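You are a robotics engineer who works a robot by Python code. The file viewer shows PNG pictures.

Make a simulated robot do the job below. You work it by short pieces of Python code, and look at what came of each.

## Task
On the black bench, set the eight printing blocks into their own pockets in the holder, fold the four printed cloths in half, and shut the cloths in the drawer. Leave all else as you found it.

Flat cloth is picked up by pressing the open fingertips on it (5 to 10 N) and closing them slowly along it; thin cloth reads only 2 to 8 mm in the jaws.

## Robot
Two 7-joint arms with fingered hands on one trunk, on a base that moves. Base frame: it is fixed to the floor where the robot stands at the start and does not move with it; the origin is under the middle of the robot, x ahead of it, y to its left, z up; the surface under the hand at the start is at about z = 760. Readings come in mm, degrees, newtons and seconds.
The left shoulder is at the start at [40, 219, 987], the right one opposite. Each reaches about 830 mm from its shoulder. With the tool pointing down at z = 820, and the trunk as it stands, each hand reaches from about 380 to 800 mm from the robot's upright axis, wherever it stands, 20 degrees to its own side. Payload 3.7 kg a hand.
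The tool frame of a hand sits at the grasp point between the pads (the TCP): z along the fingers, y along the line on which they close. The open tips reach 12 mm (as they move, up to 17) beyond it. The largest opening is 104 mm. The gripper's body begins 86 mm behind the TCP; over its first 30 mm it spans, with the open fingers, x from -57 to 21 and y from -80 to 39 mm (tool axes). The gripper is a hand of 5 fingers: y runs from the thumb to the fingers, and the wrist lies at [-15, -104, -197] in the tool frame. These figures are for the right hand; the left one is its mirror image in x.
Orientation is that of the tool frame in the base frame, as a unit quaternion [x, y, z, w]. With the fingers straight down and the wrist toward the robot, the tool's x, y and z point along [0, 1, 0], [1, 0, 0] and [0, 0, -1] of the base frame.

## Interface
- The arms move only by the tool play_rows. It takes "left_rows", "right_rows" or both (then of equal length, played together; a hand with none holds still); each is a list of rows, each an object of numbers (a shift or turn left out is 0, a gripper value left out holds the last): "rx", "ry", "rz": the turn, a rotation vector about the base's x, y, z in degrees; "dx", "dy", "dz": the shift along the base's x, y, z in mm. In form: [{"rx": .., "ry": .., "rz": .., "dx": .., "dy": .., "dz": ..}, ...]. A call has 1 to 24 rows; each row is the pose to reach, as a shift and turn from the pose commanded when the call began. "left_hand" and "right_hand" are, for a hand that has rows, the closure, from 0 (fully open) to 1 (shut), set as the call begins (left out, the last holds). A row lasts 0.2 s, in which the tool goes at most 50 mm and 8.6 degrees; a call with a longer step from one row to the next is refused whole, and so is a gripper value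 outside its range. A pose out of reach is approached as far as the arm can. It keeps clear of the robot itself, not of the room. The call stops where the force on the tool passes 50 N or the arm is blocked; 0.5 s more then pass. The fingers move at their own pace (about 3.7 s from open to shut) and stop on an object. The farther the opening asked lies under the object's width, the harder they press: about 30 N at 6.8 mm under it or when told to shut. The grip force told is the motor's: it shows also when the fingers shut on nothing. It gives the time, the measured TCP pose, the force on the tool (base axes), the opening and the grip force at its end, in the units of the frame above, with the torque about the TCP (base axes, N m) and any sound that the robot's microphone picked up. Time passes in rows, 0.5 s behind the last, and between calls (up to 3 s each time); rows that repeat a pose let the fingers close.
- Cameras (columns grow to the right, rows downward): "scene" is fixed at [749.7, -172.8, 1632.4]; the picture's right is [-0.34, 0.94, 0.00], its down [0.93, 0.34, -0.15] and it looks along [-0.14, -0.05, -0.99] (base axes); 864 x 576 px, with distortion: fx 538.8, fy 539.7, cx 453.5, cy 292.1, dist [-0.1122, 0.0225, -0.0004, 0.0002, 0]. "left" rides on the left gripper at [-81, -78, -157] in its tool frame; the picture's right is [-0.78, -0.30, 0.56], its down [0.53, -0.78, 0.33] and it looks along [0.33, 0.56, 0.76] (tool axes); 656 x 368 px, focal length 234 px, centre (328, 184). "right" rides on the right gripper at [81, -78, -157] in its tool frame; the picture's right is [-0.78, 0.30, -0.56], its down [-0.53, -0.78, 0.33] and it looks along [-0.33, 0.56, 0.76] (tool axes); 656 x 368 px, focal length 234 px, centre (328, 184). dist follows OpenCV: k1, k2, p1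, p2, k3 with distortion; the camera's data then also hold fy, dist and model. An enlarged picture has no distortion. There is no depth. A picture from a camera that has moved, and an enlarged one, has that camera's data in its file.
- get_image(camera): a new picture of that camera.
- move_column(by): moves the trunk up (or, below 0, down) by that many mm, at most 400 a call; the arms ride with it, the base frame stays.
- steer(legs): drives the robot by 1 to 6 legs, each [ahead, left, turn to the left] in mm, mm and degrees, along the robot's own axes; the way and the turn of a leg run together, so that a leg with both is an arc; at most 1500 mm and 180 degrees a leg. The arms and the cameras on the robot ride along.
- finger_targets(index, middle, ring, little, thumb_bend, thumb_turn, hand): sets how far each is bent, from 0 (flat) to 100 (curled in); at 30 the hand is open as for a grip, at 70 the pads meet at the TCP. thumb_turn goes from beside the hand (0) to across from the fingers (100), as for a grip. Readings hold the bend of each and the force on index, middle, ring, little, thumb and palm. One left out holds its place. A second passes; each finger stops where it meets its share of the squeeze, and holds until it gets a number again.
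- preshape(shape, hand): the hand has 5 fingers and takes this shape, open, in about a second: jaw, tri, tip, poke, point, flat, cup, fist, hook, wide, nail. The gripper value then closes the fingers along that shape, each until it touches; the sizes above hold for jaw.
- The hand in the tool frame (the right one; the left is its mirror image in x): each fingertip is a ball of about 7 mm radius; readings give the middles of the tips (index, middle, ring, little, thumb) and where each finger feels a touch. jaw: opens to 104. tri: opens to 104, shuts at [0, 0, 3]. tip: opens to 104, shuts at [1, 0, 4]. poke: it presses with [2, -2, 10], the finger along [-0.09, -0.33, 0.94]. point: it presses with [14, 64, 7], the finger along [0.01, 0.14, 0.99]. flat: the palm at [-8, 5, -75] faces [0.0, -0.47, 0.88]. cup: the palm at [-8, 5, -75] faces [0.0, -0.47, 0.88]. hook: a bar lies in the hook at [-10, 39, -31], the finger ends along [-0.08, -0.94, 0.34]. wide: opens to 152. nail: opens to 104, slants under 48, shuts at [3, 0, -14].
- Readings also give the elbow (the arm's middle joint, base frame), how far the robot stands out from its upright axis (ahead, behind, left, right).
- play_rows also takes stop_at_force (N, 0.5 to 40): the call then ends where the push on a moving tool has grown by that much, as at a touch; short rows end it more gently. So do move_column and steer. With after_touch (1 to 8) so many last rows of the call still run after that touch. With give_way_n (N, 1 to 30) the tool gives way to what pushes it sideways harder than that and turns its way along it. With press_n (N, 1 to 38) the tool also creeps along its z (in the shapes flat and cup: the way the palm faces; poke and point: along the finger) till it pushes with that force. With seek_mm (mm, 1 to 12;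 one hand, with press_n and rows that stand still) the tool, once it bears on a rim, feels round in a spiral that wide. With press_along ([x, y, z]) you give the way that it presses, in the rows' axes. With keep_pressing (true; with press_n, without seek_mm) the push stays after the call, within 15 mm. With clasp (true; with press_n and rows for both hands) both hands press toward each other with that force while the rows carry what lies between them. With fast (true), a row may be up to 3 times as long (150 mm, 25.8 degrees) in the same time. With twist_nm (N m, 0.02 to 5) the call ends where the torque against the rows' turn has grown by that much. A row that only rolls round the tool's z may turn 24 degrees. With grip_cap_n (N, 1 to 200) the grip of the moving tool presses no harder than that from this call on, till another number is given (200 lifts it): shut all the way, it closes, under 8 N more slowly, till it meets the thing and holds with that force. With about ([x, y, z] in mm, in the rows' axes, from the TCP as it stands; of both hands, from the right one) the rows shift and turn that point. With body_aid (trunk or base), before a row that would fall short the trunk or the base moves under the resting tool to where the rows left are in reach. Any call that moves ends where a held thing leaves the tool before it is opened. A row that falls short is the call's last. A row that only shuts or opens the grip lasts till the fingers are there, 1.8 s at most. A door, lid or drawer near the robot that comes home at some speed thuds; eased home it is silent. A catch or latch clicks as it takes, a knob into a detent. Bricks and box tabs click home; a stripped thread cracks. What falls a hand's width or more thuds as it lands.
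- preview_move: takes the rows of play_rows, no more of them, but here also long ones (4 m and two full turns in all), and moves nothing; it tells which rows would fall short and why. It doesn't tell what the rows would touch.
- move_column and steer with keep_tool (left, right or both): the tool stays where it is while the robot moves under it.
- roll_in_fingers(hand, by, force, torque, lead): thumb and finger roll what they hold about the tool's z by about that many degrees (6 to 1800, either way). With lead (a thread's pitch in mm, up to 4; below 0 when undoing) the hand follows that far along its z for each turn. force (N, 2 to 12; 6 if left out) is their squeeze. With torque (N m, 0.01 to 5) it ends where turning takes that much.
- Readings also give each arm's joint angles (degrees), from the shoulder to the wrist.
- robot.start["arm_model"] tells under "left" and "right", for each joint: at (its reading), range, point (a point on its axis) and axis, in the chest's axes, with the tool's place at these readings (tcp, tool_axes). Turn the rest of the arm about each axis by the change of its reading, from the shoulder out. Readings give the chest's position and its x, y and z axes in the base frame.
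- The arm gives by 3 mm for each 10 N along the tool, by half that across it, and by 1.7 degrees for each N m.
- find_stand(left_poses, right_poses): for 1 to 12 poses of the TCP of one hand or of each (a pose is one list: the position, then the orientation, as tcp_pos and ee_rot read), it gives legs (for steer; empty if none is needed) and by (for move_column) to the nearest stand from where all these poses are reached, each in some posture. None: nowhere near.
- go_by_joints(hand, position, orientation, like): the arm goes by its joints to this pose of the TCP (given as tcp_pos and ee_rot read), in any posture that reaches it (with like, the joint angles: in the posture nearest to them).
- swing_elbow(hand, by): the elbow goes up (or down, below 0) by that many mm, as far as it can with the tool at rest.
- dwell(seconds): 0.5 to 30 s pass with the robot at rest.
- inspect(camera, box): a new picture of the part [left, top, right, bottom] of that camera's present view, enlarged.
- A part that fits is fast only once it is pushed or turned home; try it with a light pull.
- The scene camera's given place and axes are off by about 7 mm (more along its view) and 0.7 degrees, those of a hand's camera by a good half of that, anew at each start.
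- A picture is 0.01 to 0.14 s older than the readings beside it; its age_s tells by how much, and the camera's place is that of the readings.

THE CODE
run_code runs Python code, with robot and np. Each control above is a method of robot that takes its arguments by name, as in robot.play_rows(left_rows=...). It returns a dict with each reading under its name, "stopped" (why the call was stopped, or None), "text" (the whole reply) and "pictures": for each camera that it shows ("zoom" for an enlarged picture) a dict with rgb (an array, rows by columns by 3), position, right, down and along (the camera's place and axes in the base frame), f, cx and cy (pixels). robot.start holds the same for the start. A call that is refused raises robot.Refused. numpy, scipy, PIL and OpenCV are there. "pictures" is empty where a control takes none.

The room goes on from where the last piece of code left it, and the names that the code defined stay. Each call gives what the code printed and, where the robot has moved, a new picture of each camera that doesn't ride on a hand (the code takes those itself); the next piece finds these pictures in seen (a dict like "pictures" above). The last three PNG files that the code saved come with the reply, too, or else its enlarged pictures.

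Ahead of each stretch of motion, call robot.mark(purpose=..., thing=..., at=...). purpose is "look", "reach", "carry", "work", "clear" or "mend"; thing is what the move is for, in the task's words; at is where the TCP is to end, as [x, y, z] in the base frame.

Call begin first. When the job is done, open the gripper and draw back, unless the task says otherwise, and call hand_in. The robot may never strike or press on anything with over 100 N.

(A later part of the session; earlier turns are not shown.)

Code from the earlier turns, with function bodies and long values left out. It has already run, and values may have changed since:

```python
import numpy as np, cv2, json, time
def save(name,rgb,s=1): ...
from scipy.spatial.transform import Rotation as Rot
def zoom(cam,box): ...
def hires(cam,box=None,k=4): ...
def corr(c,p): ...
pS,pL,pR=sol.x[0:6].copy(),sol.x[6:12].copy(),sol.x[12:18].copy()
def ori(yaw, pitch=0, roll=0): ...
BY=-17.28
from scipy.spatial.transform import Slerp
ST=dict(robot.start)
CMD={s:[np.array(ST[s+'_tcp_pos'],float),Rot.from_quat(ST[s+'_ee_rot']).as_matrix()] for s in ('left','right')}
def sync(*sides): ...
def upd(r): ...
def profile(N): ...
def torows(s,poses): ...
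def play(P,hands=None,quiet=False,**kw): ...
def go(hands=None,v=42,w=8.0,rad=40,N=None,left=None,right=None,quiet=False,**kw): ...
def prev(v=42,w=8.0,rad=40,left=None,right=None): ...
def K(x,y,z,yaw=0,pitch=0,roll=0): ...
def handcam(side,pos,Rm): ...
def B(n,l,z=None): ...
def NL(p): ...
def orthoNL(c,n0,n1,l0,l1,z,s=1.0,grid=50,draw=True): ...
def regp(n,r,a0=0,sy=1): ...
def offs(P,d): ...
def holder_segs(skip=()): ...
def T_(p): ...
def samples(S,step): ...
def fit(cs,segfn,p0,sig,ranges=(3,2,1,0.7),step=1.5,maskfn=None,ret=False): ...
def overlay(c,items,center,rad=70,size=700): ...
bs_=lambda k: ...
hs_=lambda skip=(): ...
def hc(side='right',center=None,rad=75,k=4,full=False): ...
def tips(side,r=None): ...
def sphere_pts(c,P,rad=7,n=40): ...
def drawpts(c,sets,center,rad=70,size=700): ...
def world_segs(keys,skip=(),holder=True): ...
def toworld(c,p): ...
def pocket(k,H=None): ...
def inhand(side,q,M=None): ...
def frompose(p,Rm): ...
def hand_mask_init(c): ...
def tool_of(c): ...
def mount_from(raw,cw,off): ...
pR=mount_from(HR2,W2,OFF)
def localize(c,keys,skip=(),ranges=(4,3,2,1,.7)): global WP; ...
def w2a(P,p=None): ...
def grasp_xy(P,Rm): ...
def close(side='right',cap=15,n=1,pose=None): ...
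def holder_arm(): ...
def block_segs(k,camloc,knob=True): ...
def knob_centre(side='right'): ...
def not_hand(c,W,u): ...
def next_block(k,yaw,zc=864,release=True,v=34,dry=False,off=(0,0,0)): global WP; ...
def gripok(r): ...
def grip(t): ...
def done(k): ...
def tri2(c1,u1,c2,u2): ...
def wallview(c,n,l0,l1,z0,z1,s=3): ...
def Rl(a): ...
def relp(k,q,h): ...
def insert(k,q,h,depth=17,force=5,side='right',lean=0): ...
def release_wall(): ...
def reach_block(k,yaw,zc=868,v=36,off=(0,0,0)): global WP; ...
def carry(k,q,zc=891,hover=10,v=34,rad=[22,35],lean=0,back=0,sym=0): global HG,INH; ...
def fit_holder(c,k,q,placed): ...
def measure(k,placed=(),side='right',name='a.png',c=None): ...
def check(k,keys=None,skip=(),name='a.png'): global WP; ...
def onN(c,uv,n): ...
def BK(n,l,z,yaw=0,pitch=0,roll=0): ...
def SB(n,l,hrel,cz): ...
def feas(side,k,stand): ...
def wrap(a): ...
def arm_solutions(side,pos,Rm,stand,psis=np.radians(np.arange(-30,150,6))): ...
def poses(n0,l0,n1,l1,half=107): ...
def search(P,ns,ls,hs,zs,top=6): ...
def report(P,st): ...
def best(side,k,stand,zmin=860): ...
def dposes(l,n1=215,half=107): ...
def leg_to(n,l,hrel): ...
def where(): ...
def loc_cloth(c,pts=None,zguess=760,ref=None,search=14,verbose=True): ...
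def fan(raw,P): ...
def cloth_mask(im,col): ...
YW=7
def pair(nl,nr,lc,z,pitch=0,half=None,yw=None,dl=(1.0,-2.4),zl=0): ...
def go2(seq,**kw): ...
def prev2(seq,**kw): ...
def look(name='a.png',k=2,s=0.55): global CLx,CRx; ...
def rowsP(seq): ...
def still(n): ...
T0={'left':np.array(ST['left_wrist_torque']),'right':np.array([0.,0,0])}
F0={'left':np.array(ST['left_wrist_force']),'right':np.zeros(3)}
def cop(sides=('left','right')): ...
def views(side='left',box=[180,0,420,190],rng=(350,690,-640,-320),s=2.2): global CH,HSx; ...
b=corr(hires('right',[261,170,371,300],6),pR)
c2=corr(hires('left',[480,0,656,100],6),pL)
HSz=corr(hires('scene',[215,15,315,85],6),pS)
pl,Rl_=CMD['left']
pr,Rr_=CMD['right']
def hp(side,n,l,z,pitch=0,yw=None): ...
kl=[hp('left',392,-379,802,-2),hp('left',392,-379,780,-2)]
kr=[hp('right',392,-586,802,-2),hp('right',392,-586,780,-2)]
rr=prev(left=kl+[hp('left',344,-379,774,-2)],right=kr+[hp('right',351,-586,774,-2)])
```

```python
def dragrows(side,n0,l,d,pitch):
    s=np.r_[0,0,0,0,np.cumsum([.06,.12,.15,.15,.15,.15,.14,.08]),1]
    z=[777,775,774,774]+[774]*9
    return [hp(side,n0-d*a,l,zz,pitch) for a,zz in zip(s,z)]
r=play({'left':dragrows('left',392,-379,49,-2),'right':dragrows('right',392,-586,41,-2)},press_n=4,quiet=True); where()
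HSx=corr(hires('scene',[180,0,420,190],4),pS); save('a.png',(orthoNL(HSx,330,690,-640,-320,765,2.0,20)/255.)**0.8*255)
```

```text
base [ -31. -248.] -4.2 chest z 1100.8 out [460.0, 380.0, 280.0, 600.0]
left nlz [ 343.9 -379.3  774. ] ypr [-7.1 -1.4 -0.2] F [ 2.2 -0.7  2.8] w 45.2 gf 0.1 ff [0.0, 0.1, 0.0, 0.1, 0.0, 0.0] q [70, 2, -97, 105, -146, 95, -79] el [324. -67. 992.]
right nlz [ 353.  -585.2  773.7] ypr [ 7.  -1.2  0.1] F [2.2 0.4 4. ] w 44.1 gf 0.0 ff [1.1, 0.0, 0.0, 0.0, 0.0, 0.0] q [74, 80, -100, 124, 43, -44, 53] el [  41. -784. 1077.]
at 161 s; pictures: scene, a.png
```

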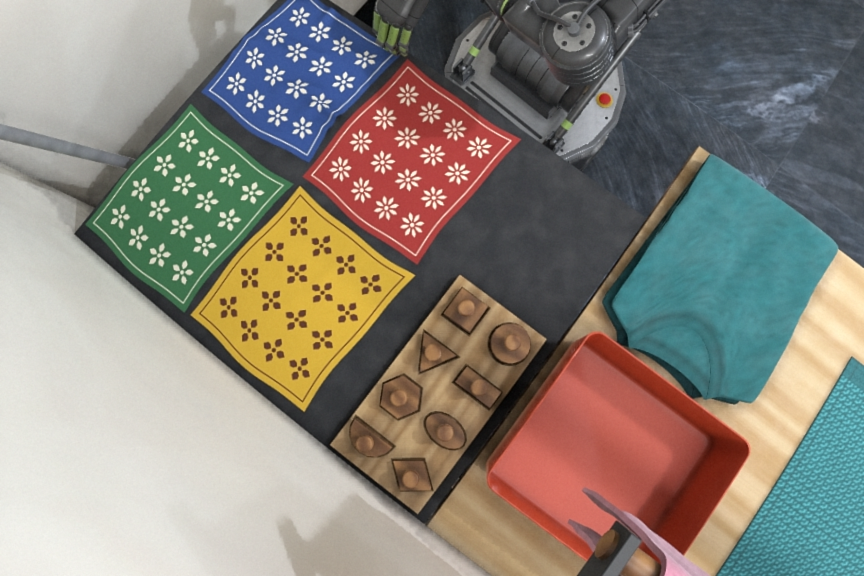

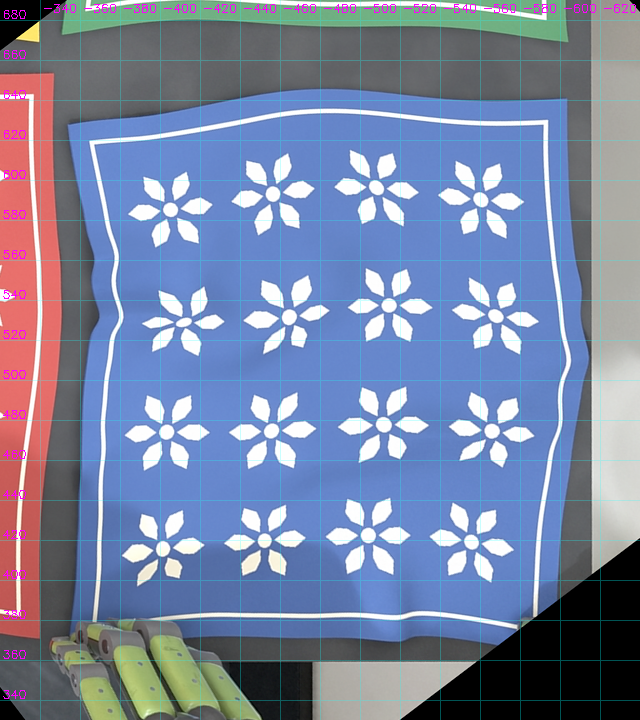

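```python
robot.mark(purpose='reach',thing='blue printed cloth',at=B(508,-588,773).round(1).tolist())
kl=[hp('left',346,-379,798,-1),hp('left',508,-382,798,0.8),hp('left',508,-382,781,0.8)]; kr=[hp('right',355,-585,798,-1),hp('right',508,-589,798,0.6),hp('right',508,-589,781,0.6)]
r=go(left=kl,right=kr,hands={'left':0.42,'right':0.42},v=25,rad=12,quiet=True)
def zero():
    for s in ('left','right'): F0[s]=np.array(ST[s+'_wrist_force']); T0[s]=np.array(ST[s+'_wrist_torque'])
zero()
def press(f=9,z=775,sides=('left','right'),n=6):
    P={}
    for s in sides:
        p,Rm=CMD[s]; P[s]=[(np.r_[p[:2],(p[2]+z)/2],Rm)]+[(np.r_[p[:2],z],Rm)]*n
    r=play(P,press_n=f,quiet=True); where(); return cop(sides)
robot.mark(purpose='work',thing='blue printed cloth',at=B(508,-588,773).round(1).tolist())
press(9); print(ST['left_fingertips'],ST['right_fingertips'])
```

```text
base [ -31. -248.] -4.2 chest z 1101.3 out [610.0, 380.0, 270.0, 550.0]
left nlz [ 507.3 -381.9  773.8] ypr [-7.2  0.7  0.1] F [-0.9  1.2  9.4] w 60.0 gf 0.1 ff [0.0, 0.1, 0.0, 0.0, 0.0, 0.0] q [74, 1, -94, 74, -142, 73, -100] el [ 330.  -72. 1015.]
right nlz [ 506.2 -589.1  773.7] ypr [ 7.1 -0.   0.2] F [-1.7 -0.4  9.9] w 57.6 gf 11.9 ff [0.0, 0.0, 0.0, 0.0, 0.0, 0.0] q [77, 58, -96, 91, 61, -41, 36] el [ 154. -742. 1059.]
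left F [-0.6  1.7  9.3] T [ 0.02 -0.08  0.01] centre of pressure n,l [7. 4.]
right F [-1.9  0.1 10.2] T [-0.03  0.27  0.  ] centre of pressure n,l [-24. -11.]
[[-5.6, 36.9, 3.6], [11.7, 37.2, 3.9], [26.2, 37.5, -0.3], [42.5, 38.0, -12.1], [0.1, -38.8, 2.9]] [[-0.2, 33.5, 3.9], [-9.4, -4.5, -48.2], [-25.0, -7.2, -56.1], [-36.1, -8.0, -61.4], [-0.5, -37.8, 2.7]]
at 165 s; pictures: scene
```

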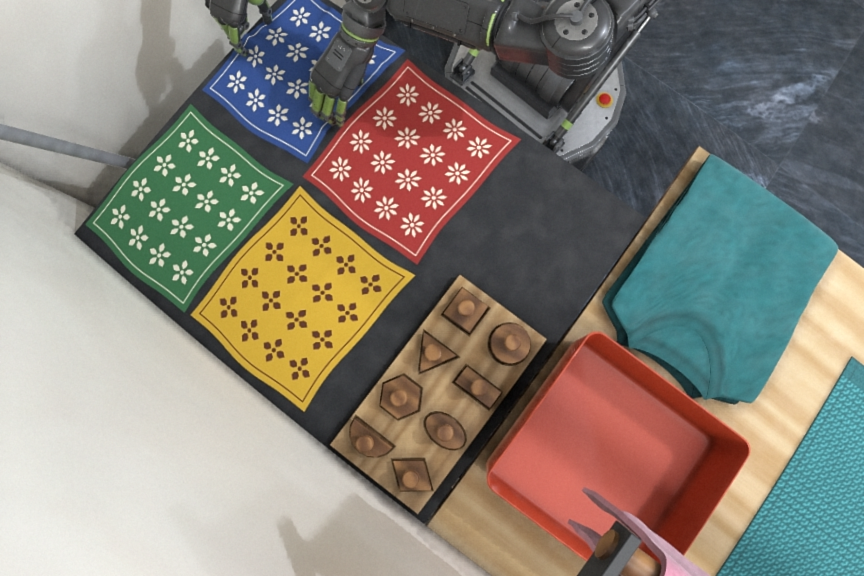

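```python
pr,Rr_=CMD['right']; P={'left':[tuple(CMD['left'])]*10,'right':[(pr,Rl(-0.6)@Rr_)]*10}
r=play(P,hands={'left':0.76,'right':0.76},press_n=9,grip_cap_n=7,quiet=True); where(); cop(); print(ST['left_fingertips'],ST['right_fingertips'])
def both(name='a.png',box=[180,0,420,190],rng=(330,690,-640,-320),s=1.6):
    global HSx,CA,CB
    CA=corr(hires('left',[285,150,420,320],4),pL); CB=corr(hires('right',[236,150,371,320],4),pR)
    HSx=corr(hires('scene',box,4),pS); o=(orthoNL(HSx,*rng,765,s,20)/255.)**0.8*255; H=o.shape[0]
    f=lambda c: cv2.resize((c['rgb']/255.)**0.7*255,(int(c['rgb'].shape[1]*H/c['rgb'].shape[0]),H),interpolation=cv2.INTER_AREA)
    save(name,np.hstack([f(CA),o,f(CB)]))
both()
```

```text
base [ -31. -248.] -4.2 chest z 1101.3 out [610.0, 380.0, 270.0, 550.0]
left nlz [ 510.3 -382.8  774. ] ypr [-7.3  1.5 -0. ] F [ 5.4 -2.   9.7] w 26.2 gf 7.2 ff [0.0, 0.0, 0.1, 0.1, 0.0, 0.0] q [74, 1, -94, 74, -142, 72, -99] el [ 330.  -71. 1015.]
right nlz [ 505.4 -589.1  773.5] ypr [ 7.1 -0.8  0.3] F [-3.1 -0.4  8.3] w 23.0 gf 1.9 ff [0.1, 0.1, 0.1, 0.1, 0.0, 0.0] q [78, 58, -96, 91, 62, -41, 35] el [ 155. -742. 1059.]
left F [ 4.5 -3.2  9.6] T [-0.04 -0.28 -0.09] centre of pressure n,l [29.  4.]
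right F [-3.2  0.5  8.6] T [ 0.    0.2  -0.01] centre of pressure n,l [-23.  -7.]
[[-5.5, 10.7, 2.3], [10.6, 30.8, 3.7], [27.6, 14.7, 0.3], [42.4, 17.7, -11.7], [-1.3, -13.1, 1.2]] [[0.2, 13.4, 2.5], [-7.9, -2.8, -56.3], [-25.8, -6.0, -63.2], [-36.2, -6.3, -68.2], [0.1, -20.5, 3.1]]
at 168 s; pictures: scene, a.png
```

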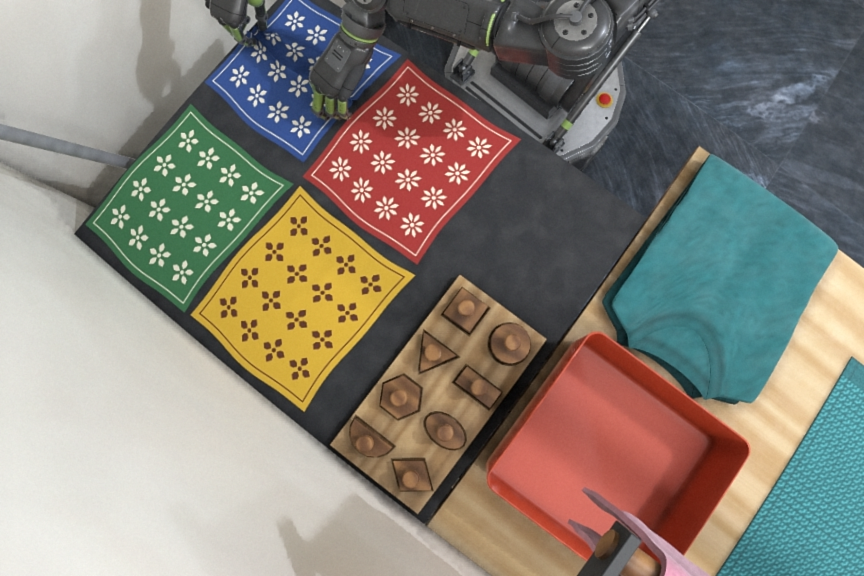

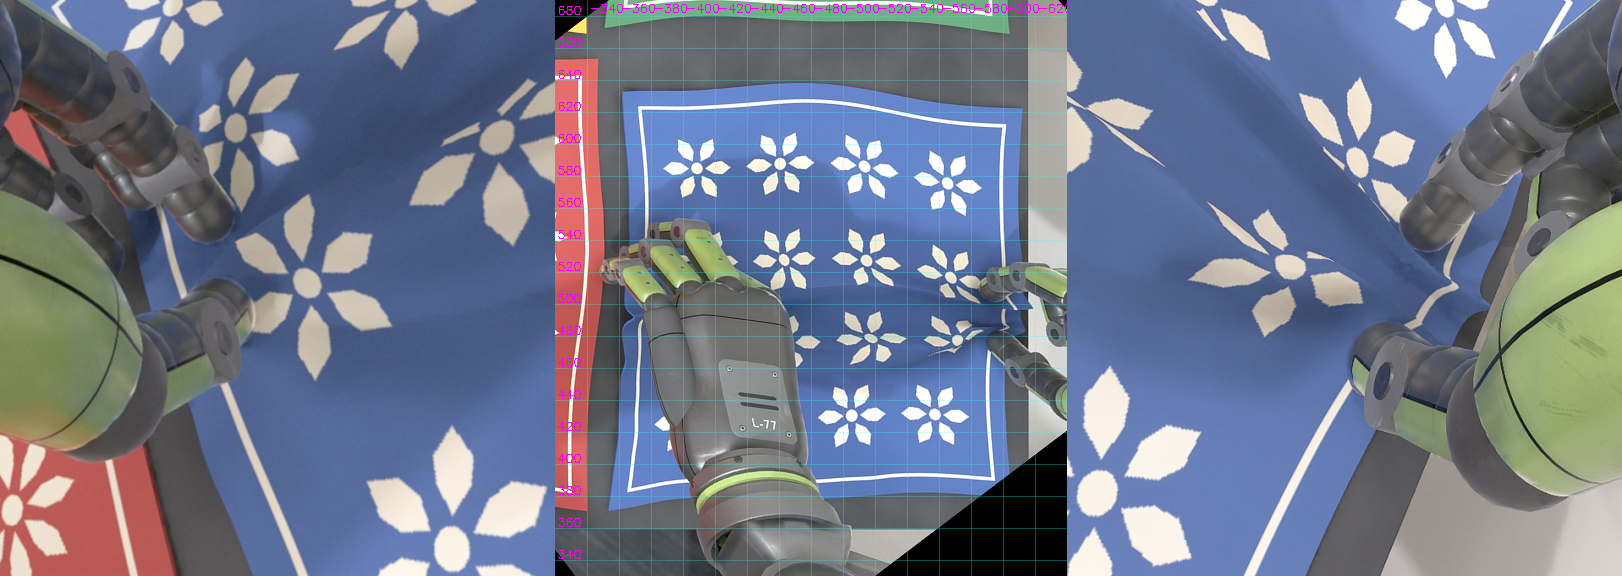

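```python
r=play({'right':[tuple(CMD['right'])]*7},hands={'right':1.0},press_n=9,grip_cap_n=7,quiet=True); where(); cop(['right']); print(ST['right_fingertips'],ST['right_bend'])
b=corr(hires('right',[261,170,371,300],6),pR); HSz=corr(hires('scene',[215,15,315,85],6),pS)
save('a.png',(np.hstack([b['rgb'][:600,:650],cv2.resize(HSz['rgb'],(int(HSz['rgb'].shape[1]*600/HSz['rgb'].shape[0]),600))])/255.)**0.7*255)
```

```text
base [ -31. -248.] -4.2 chest z 1101.3 out [610.0, 380.0, 270.0, 550.0]
left nlz [ 510.5 -382.7  774.2] ypr [-7.2  1.5 -0. ] F [ 5.2 -1.4 10.1] w 24.9 gf 1.0 ff [0.0, 0.1, 0.0, 0.1, 0.0, 0.0] q [74, 1, -94, 74, -142, 72, -99] el [ 330.  -72. 1015.]
right nlz [ 504.9 -589.3  773.1] ypr [ 7.1 -0.8  0.3] F [-5.1 -0.2  8.2] w 11.2 gf 6.8 ff [0.0, 0.1, 0.0, 0.1, 0.1, 0.1] q [77, 58, -96, 91, 62, -41, 36] el [ 154. -742. 1059.]
right F [-5.   1.3  8.5] T [-0.02  0.1  -0.02] centre of pressure n,l [-11.  -5.]
[[1.9, 2.7, 1.5], [-8.1, -3.0, -58.5], [-24.7, -4.3, -66.4], [-37.1, -5.8, -71.2], [0.2, -14.1, 1.4]] [72.0, 100.0, 100.0, 100.0, 64.0, 100.0]
at 170 s; pictures: scene, a.png
```

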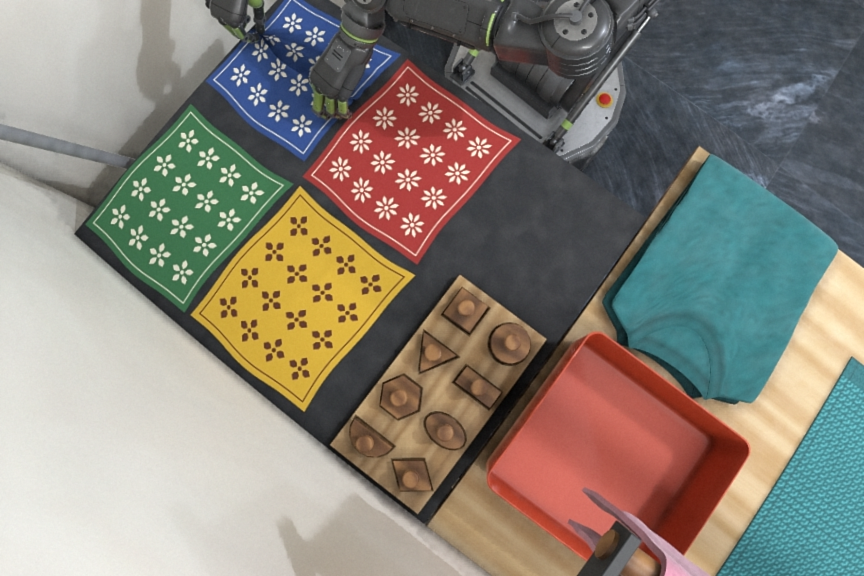

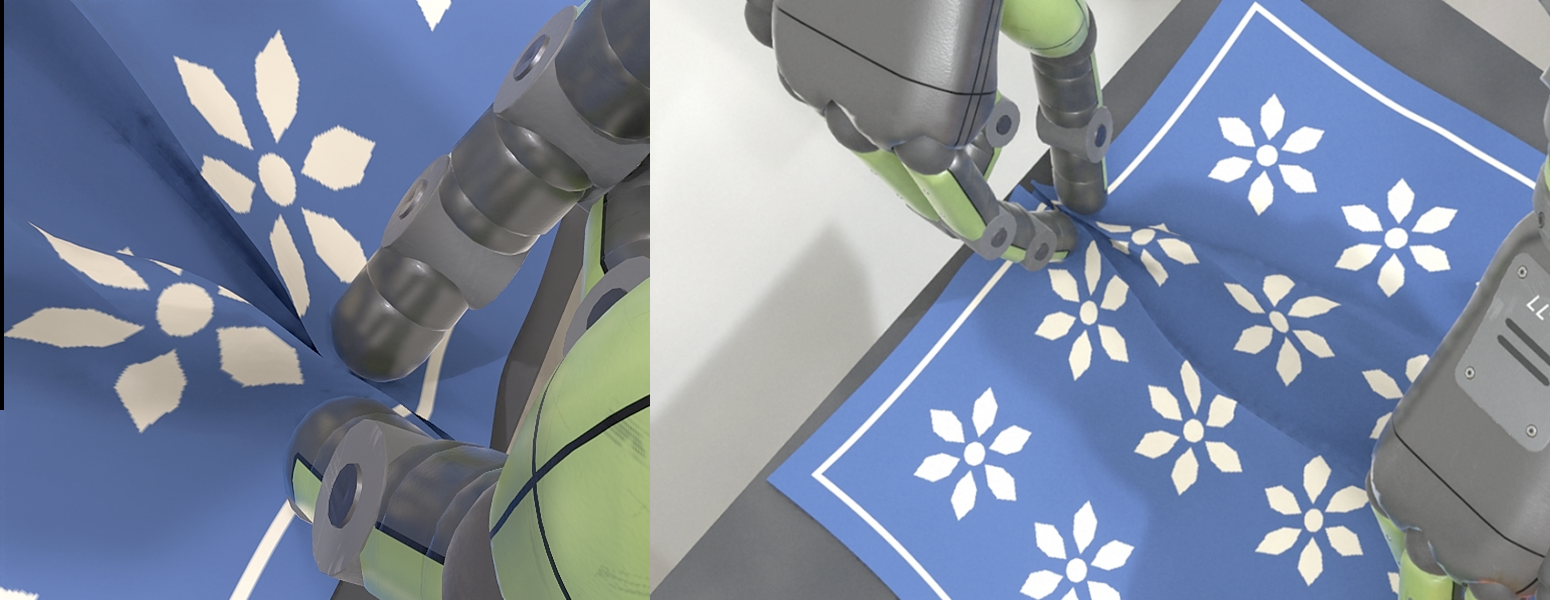

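```python
sync(); pl,Rl_=CMD['left']; pr,Rr_=CMD['right']
zs=[0.7,1.5,3,6,11,17,23,28,30]
r=play({'left':[(pl+[0,0,z*1.2],Rl_) for z in zs],'right':[(pr+[0,0,z],Rr_) for z in zs]},grip_cap_n=12,quiet=True); where(); print(ST['right_fingertips'],ST['right_bend'])
b=corr(hires('right',[261,170,371,300],6),pR); HSz=corr(hires('scene',[200,0,320,100],6),pS)
save('a.png',(np.hstack([b['rgb'][:600,:650],cv2.resize(HSz['rgb'],(int(HSz['rgb'].shape[1]*600/HSz['rgb'].shape[0]),600))])/255.)**0.7*255)
```

```text
base [ -31. -248.] -4.2 chest z 1101.2 out [600.0, 380.0, 280.0, 550.0]
left nlz [ 507.2 -382.   794.9] ypr [-7.2  0.4  0. ] F [ 0.1 -0.5 -0.1] w 23.4 gf 0.1 ff [0.1, 0.0, 0.0, 0.0, 0.0, 0.0] q [77, 2, -92, 77, -140, 75, -100] el [ 334.  -68. 1027.]
right nlz [ 505.5 -589.1  791.6] ypr [ 7.  -0.6  0.2] F [-0.5  0.2 -0.3] w 5.3 gf 11.9 ff [0.0, 0.1, 0.0, 0.0, 0.1, 0.0] q [79, 59, -95, 93, 63, -44, 35] el [ 151. -745. 1066.]
STOPPED stopped in row 8 (left hand): the held thing left the tool; the commanded pose is now the measured one
[[4.6, 3.0, 1.7], [-8.1, -3.0, -58.5], [-24.7, -4.3, -66.4], [-37.1, -5.8, -71.2], [0.1, -10.3, 2.8]] [72.0, 100.0, 100.0, 100.0, 68.0, 100.0]
at 172 s; pictures: scene, a.png
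```

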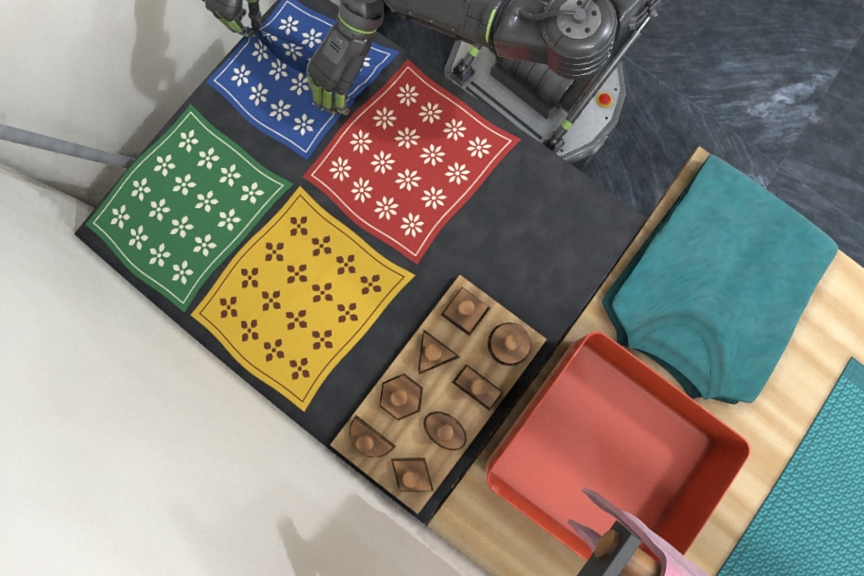

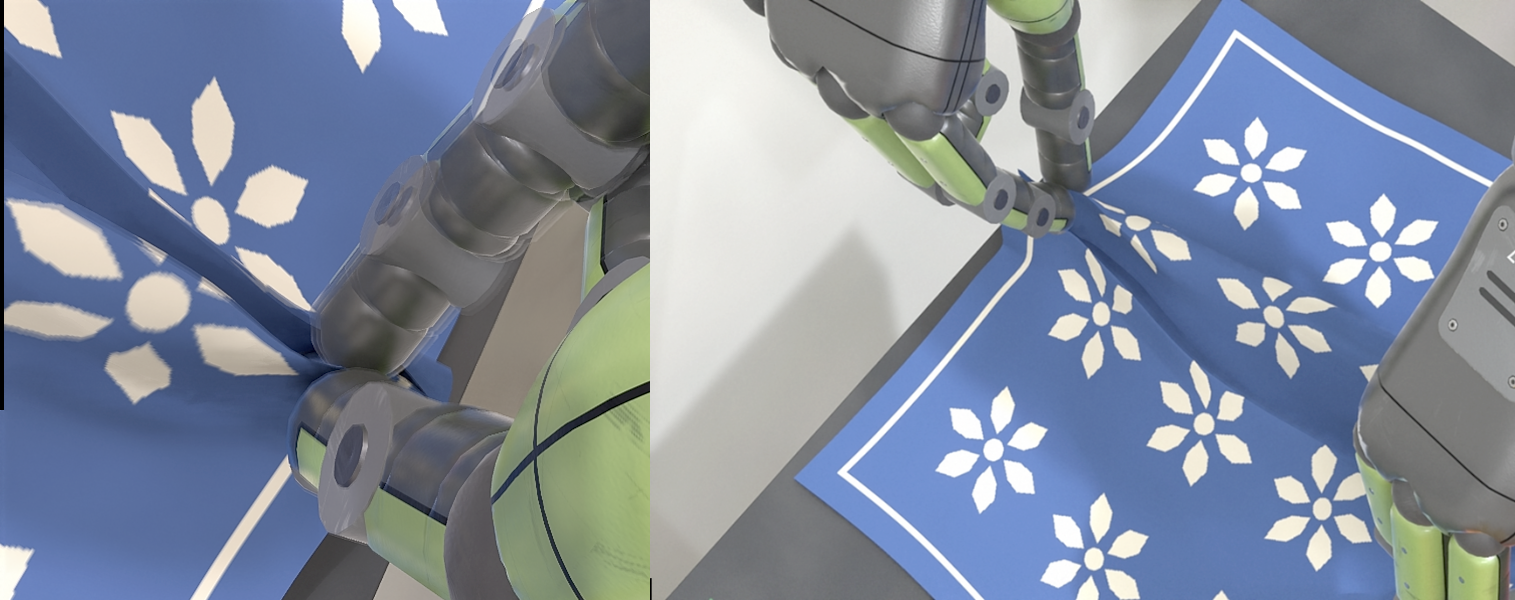

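```python
r=upd(robot.preshape(shape='tip',hand='left')); sync(); where(); print(ST['right_fingertips'],ST['left_fingertips'])
CA=corr(hires('left',[270,100,520,368],3),pL); HSx=corr(hires('scene',[180,0,420,190],4),pS)
sh=dict(CA); sh['position']=CA['position']-np.r_[B(5.8,3.1),-4.7]
save('a.png',(np.hstack([orthoNL(HSx,330,690,-640,-320,765,2,20),orthoNL(sh,330,690,-640,-320,765,2,20)])/255.)**0.8*255)
```

```text
base [ -31. -248.] -4.2 chest z 1101.2 out [610.0, 380.0, 280.0, 550.0]
left nlz [ 507.4 -382.2  794.7] ypr [-7.2  0.4  0. ] F [ 0.1 -0.5 -0.1] w 94.0 gf 0.0 ff [0.0, 0.0, 0.0, 0.0, 0.0, 0.0] q [76, 2, -92, 77, -140, 75, -100] el [ 333.  -68. 1027.]
right nlz [ 505.9 -589.4  791.7] ypr [ 7.  -0.6  0.4] F [-0.3  0.1 -0.2] w 5.5 gf 11.9 ff [0.0, 0.0, 0.0, 0.0, 0.1, 0.0] q [79, 59, -95, 93, 63, -44, 35] el [ 151. -745. 1066.]
[[4.6, 3.5, 2.2], [-8.1, -3.0, -58.5], [-24.7, -4.3, -66.4], [-37.1, -5.8, -71.2], [-0.3, -10.3, 2.0]] [[0.8, 53.9, 3.6], [8.3, -2.3, -44.8], [25.3, -8.2, -52.9], [36.0, -8.6, -58.5], [-0.3, -57.9, 2.8]]
at 173 s; pictures: scene, a.png
```

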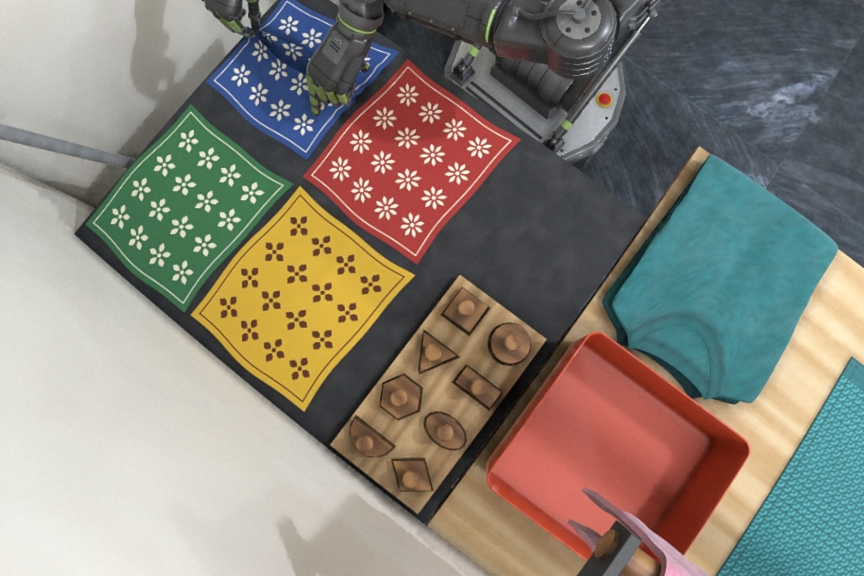

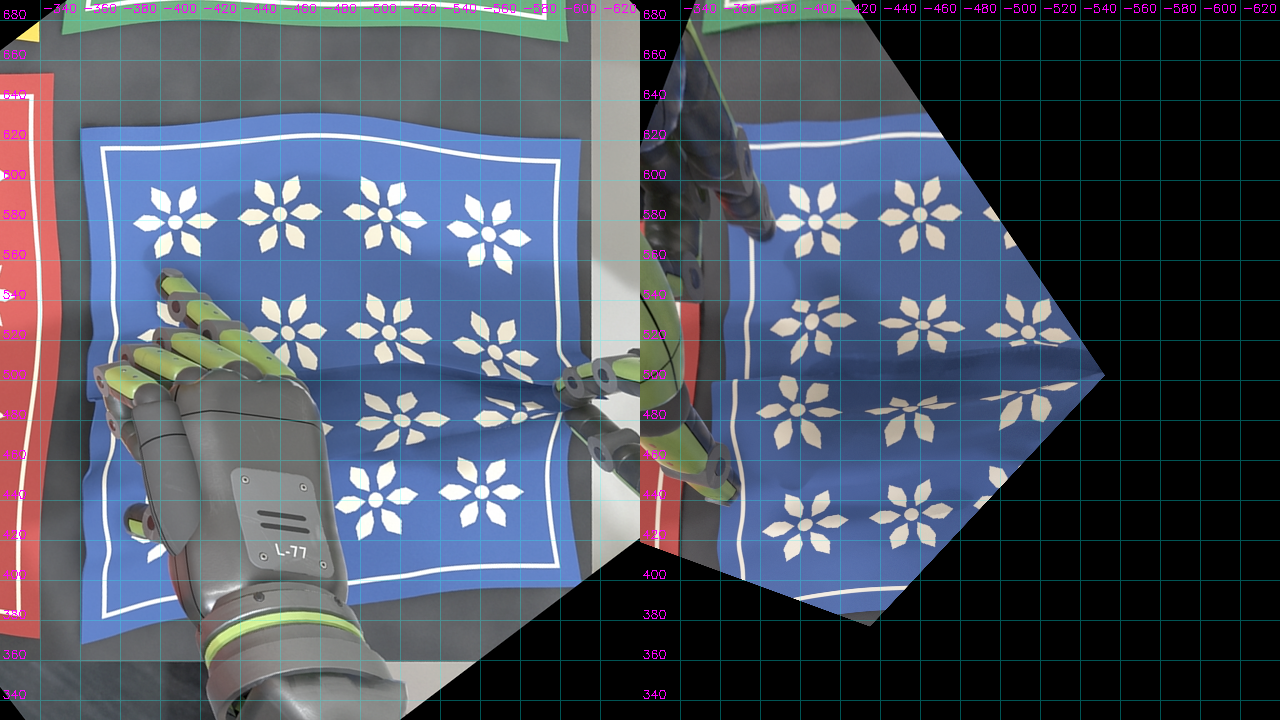

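```python
r=go(left=[hp('left',505,-381,786,0.3)],hands={'left':0.42},N=5,quiet=True)
F0['left']=np.array(ST['left_wrist_force']); T0['left']=np.array(ST['left_wrist_torque'])
c_=press(8,sides=('left',)); print(ST['left_fingertips'])
pl,Rl_=CMD['left']; dp=float(np.clip(c_['left'][0]/40,-0.6,0.6)); print('pitch change',dp)
r=play({'left':[(pl,Rl(dp)@Rl_)]*16},hands={'left':1.0},press_n=8,grip_cap_n=7,quiet=True); where(); cop(['left']); print(ST['left_fingertips'],ST['left_bend'])
both()
```

```text
base [ -31. -248.] -4.2 chest z 1101.0 out [600.0, 380.0, 270.0, 550.0]
left nlz [ 505.7 -381.1  773.9] ypr [-7.1  0.8 -0.1] F [-1.   1.5  9.5] w 61.8 gf 0.1 ff [0.1, 0.1, 0.0, 0.1, 0.0, 0.0] q [75, 2, -94, 76, -142, 73, -99] el [ 331.  -70. 1016.]
right nlz [ 505.5 -589.1  792. ] ypr [ 7.  -0.6  0.2] F [-0.2  0.  -0.5] w 5.5 gf 12.1 ff [0.0, 0.0, 0.1, 0.0, 0.0, 0.0] q [79, 58, -95, 93, 63, -44, 35] el [ 151. -745. 1066.]
left F [-0.5  2.2  9.5] T [ 0.   -0.02  0.03] centre of pressure n,l [1. 1.]
[[-0.7, 36.1, 4.2], [9.2, -2.9, -47.3], [24.5, -7.2, -54.6], [36.7, -8.6, -62.4], [-0.3, -39.2, 3.6]]
pitch change 0.037390744795444644
base [ -31. -248.] -4.2 chest z 1101.0 out [600.0, 380.0, 270.0, 550.0]
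left nlz [ 503.5 -381.8  772.6] ypr [-7.4  0.2 -0.1] F [-4.3  0.8  7.5] w 14.6 gf 7.0 ff [0.0, 0.0, 0.0, 0.1, 0.1, 0.0] q [75, 2, -94, 76, -141, 73, -99] el [ 331.  -70. 1016.]
right nlz [ 505.4 -589.3  791.8] ypr [ 7.  -0.6  0.4] F [-0.3  0.1 -0.3] w 5.5 gf 12.4 ff [0.1, 0.0, 0.0, 0.0, 0.0, 0.0] q [79, 58, -95, 93, 63, -44, 35] el [ 152. -745. 1065.]
left F [-3.9  2.5  7.5] T [ 0.01  0.08 -0.02] centre of pressure n,l [-11.  -2.]
[[-1.9, 7.3, 1.9], [8.6, -2.5, -58.1], [25.1, -4.6, -66.4], [37.1, -4.8, -69.3], [0.3, -11.0, 2.2]] [71.0, 100.0, 100.0, 100.0, 65.0, 100.0]
at 181 s; pictures: scene, a.png
```

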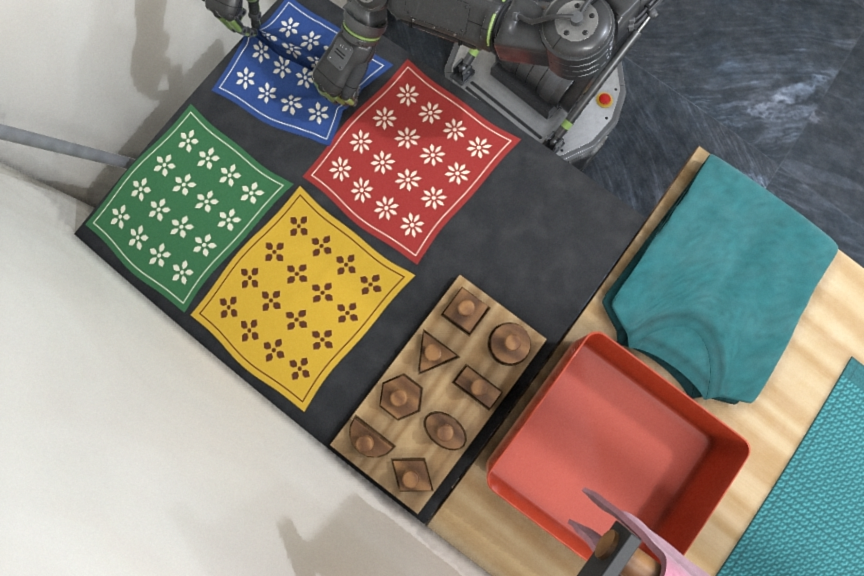

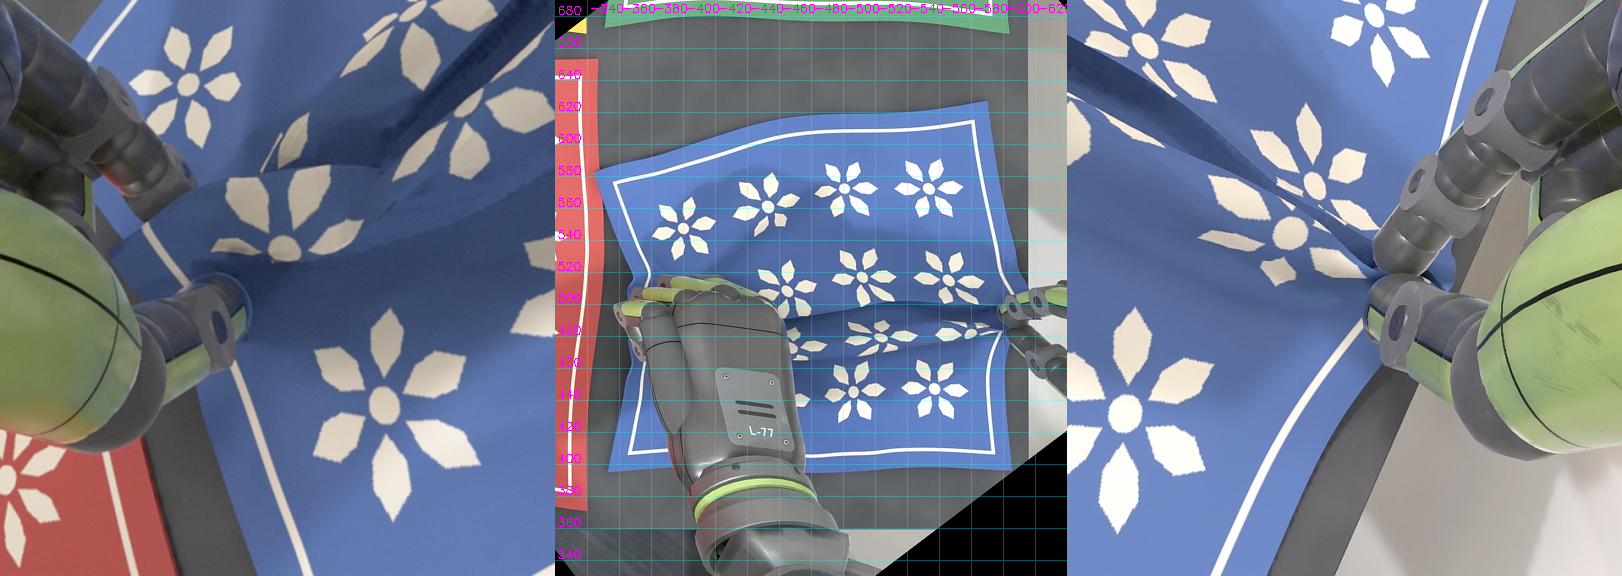

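```python
sync(); pl,Rl_=CMD['left']; pr,Rr_=CMD['right']
el=hp('left',556,-383,882,0); er=hp('right',552,-588,904,0)
fr=np.cumsum([.01,.02,.04,.07,.1,.12,.12,.12,.12,.11,.09,.05,.03]); fr/=fr[-1]
def lerp(a,b,t,txy=None):
    txy=t if txy is None else txy
    return (a[0]+(b[0]-a[0])*np.array([txy,txy,t]),Slerp([0,1],Rot.from_matrix([a[1],b[1]]))(t).as_matrix())
r=play({'left':[lerp(CMD['left'],el,t,t*t) for t in fr],'right':[lerp(CMD['right'],er,t,t*t) for t in fr]},grip_cap_n=12,quiet=True); where(); print(ST['left_fingertips'],ST['right_fingertips'])
look(k=2,s=0.6); z=zoom('scene',[170,0,410,160]); save('b.png',(z['rgb']/255.)**0.8*255)
```

```text
base [ -31. -248.] -4.2 chest z 1101.0 out [650.0, 380.0, 270.0, 530.0]
left nlz [ 557.2 -381.9  877.6] ypr [-6.7  0.3  0.1] F [-0.1 -0.1  0.1] w 8.4 gf 12.4 ff [0.0, 0.0, 0.1, 0.0, 0.0, 0.0] q [85, 0, -88, 67, -130, 75, -110] el [ 340.  -80. 1076.]
right nlz [ 551.9 -587.5  903.9] ypr [ 7.   0.3 -0.2] F [-0.1  0.1 -0.2] w 5.5 gf 12.3 ff [0.0, 0.1, 0.0, 0.0, 0.1, 0.0] q [90, 54, -90, 86, 75, -56, 25] el [ 178. -730. 1103.]
[[-1.9, 7.3, 1.9], [8.6, -2.5, -58.1], [25.1, -4.6, -66.4], [37.1, -4.8, -69.3], [-0.1, -9.7, 2.4]] [[4.6, 3.5, 2.2], [-8.1, -3.0, -58.5], [-24.7, -4.3, -66.4], [-37.1, -5.8, -71.2], [-0.3, -10.3, 2.0]]
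at 185 s; pictures: scene, a.png, b.png
```

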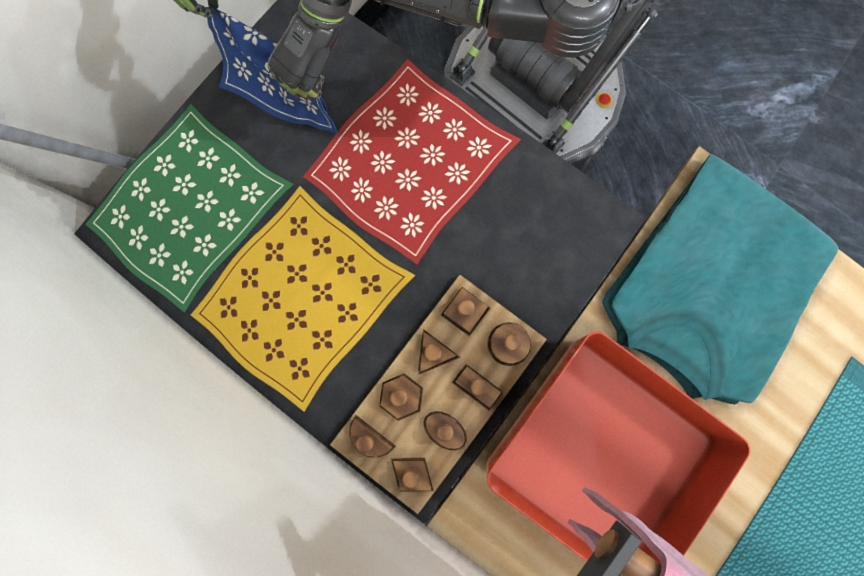

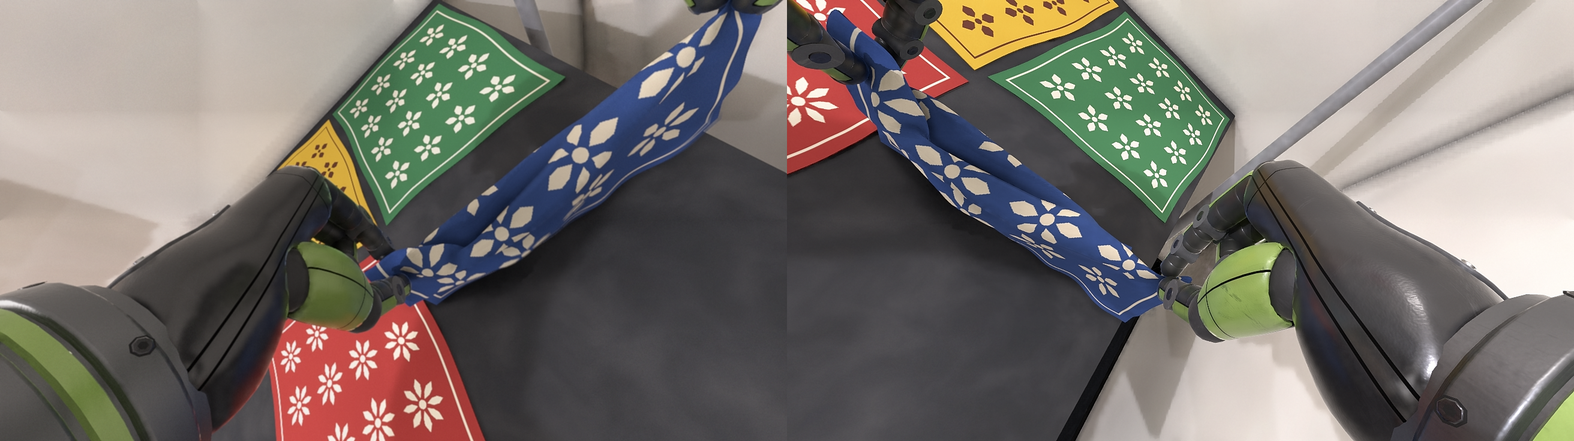

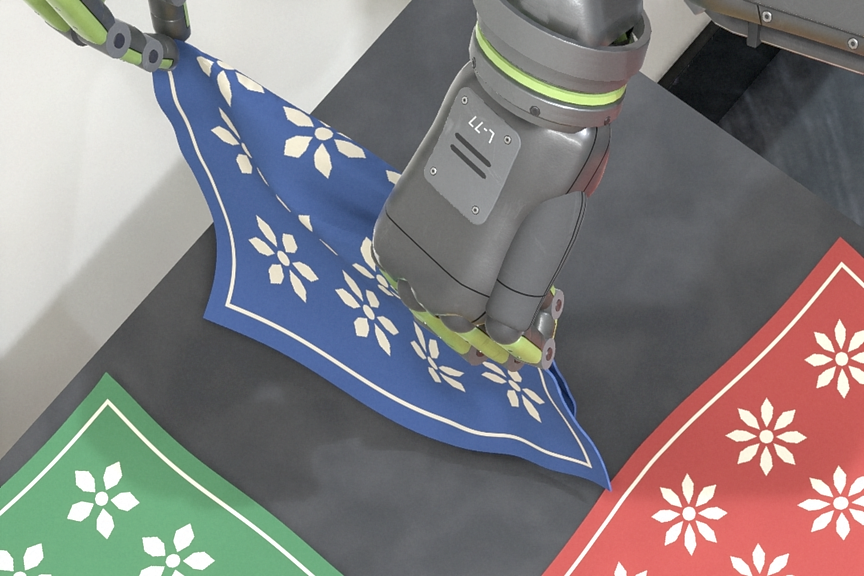

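```python
fr=profile(13)
el=hp('left',428,-381,778,8); er=hp('right',404,-590,778,8)
def layrows(a,b,fr,lead=0.12):
    return [lerp(a,b,float(np.clip((t-lead*(1-t)*min(1,t*8)),0,1)),t) for t in fr]
P={'left':layrows(CMD['left'],el,fr),'right':layrows(CMD['right'],er,fr)}
rr=robot.preview_move(left_rows=torows('left',P['left']),right_rows=torows('right',P['right'])); print(rr['text'][:200])
r=play(P,quiet=True); where()
both()
```

```text
every row is in reach
left fingertips at the last pose, as now bent (base frame): [[302.0, -495.0, 773.0], [290.0, -479.0, 831.0], [293.0, -463.0, 839.0], [297.0, -451.0, 843.0], [289.0, -487.0, 771.0
base [ -31. -248.] -4.2 chest z 1100.9 out [500.0, 380.0, 280.0, 590.0]
left nlz [ 428.6 -379.6  774.3] ypr [-6.6  7.9  0.9] F [ 1.5 -0.5  2.2] w 8.4 gf 12.0 ff [0.1, 0.0, 0.0, 0.1, 0.4, 0.1] q [74, 2, -101, 95, -152, 86, -81] el [ 330.  -64. 1011.]
right nlz [ 403.7 -588.8  777.7] ypr [ 7.2  7.9 -0.9] F [-0.4 -0.1  0.1] w 5.1 gf 12.3 ff [0.0, 0.0, 0.0, 0.0, 0.1, 0.1] q [68, 76, -94, 119, 32, -39, 59] el [  55. -781. 1064.]
at 188 s; pictures: scene, a.png
```

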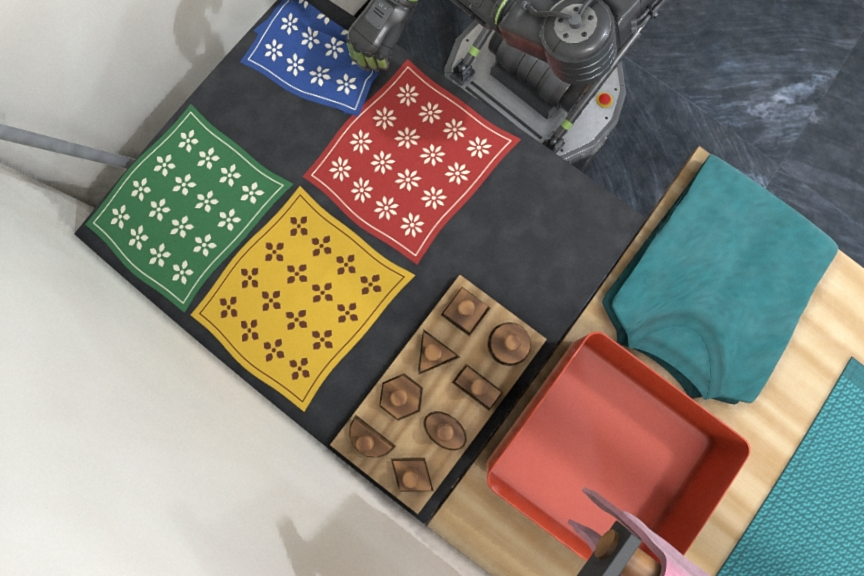

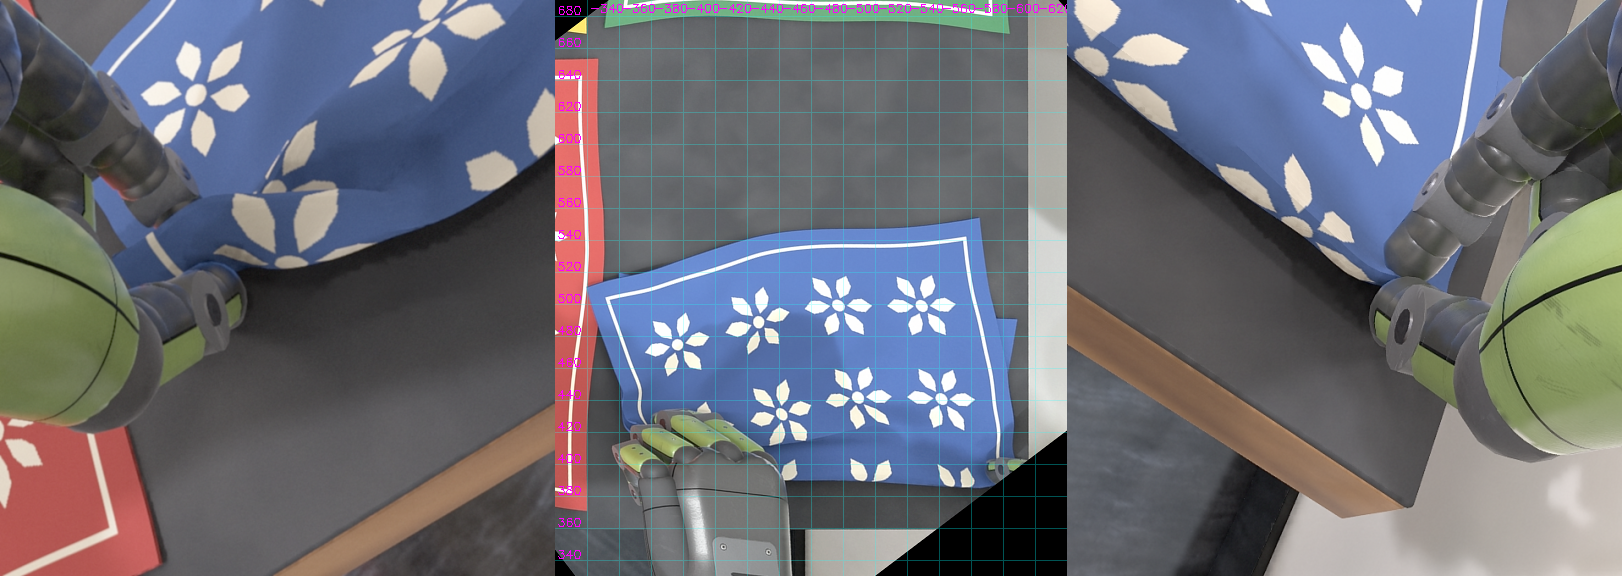

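```python
robot.mark(purpose='mend',thing='blue printed cloth',at=B(400,-586,775).round(1).tolist())
pr,Rr_=CMD['right']
rows=[(pr,Rr_),(pr+[0,0,1],Rr_),(pr+[0,0,4],Rr_),hp('right',406,-588,787,6),hp('right',411,-587,792,4),hp('right',418,-586,793,3),hp('right',422,-585,792,2),hp('right',423,-585,789,2),hp('right',423,-585,786,2)]
r=play({'right':rows},hands={'right':0.48},quiet=True); where(); print(ST['right_fingertips'])
F0['right']=np.array(ST['right_wrist_force']); T0['right']=np.array(ST['right_wrist_torque'])
def handortho(side,c,rng,s=2.5,z=765):
    sh=dict(c); sh['position']=c['position']-(np.r_[B(5.8,3.1),-4.7] if side=='left' else np.r_[B(6.2,0.5),-5.2]); return (orthoNL(sh,*rng,z,s,20)/255.)**0.75*255
CB=corr(hires('right',[100,100,400,368],3),pR); save('a.png',np.hstack([handortho('right',CB,(340,580,-640,-440),2.8,768),(cv2.resize(CB['rgb'],(752,672))/255.)**0.75*255]))
```

```text
base [ -31. -248.] -4.2 chest z 1100.5 out [530.0, 380.0, 280.0, 580.0]
left nlz [ 428.4 -379.6  774.3] ypr [-6.6  7.9  1. ] F [ 1.1 -0.3  2.1] w 8.4 gf 12.3 ff [0.0, 0.1, 0.0, 0.1, 0.5, 0.0] q [74, 2, -101, 95, -152, 86, -81] el [ 330.  -64. 1011.]
right nlz [ 422.5 -584.4  786.2] ypr [ 7.1  2.  -0.5] F [-0.2 -0.1 -0.1] w 54.5 gf 0.0 ff [0.0, 0.0, 0.0, 0.0, 0.1, 0.1] q [76, 71, -97, 114, 47, -44, 49] el [  86. -774. 1069.]
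[[0.1, 34.8, 4.3], [-8.7, -3.5, -47.3], [-25.1, -7.2, -55.0], [-36.7, -8.7, -62.8], [-0.2, -35.1, 2.7]]
at 191 s; pictures: scene, a.png
```

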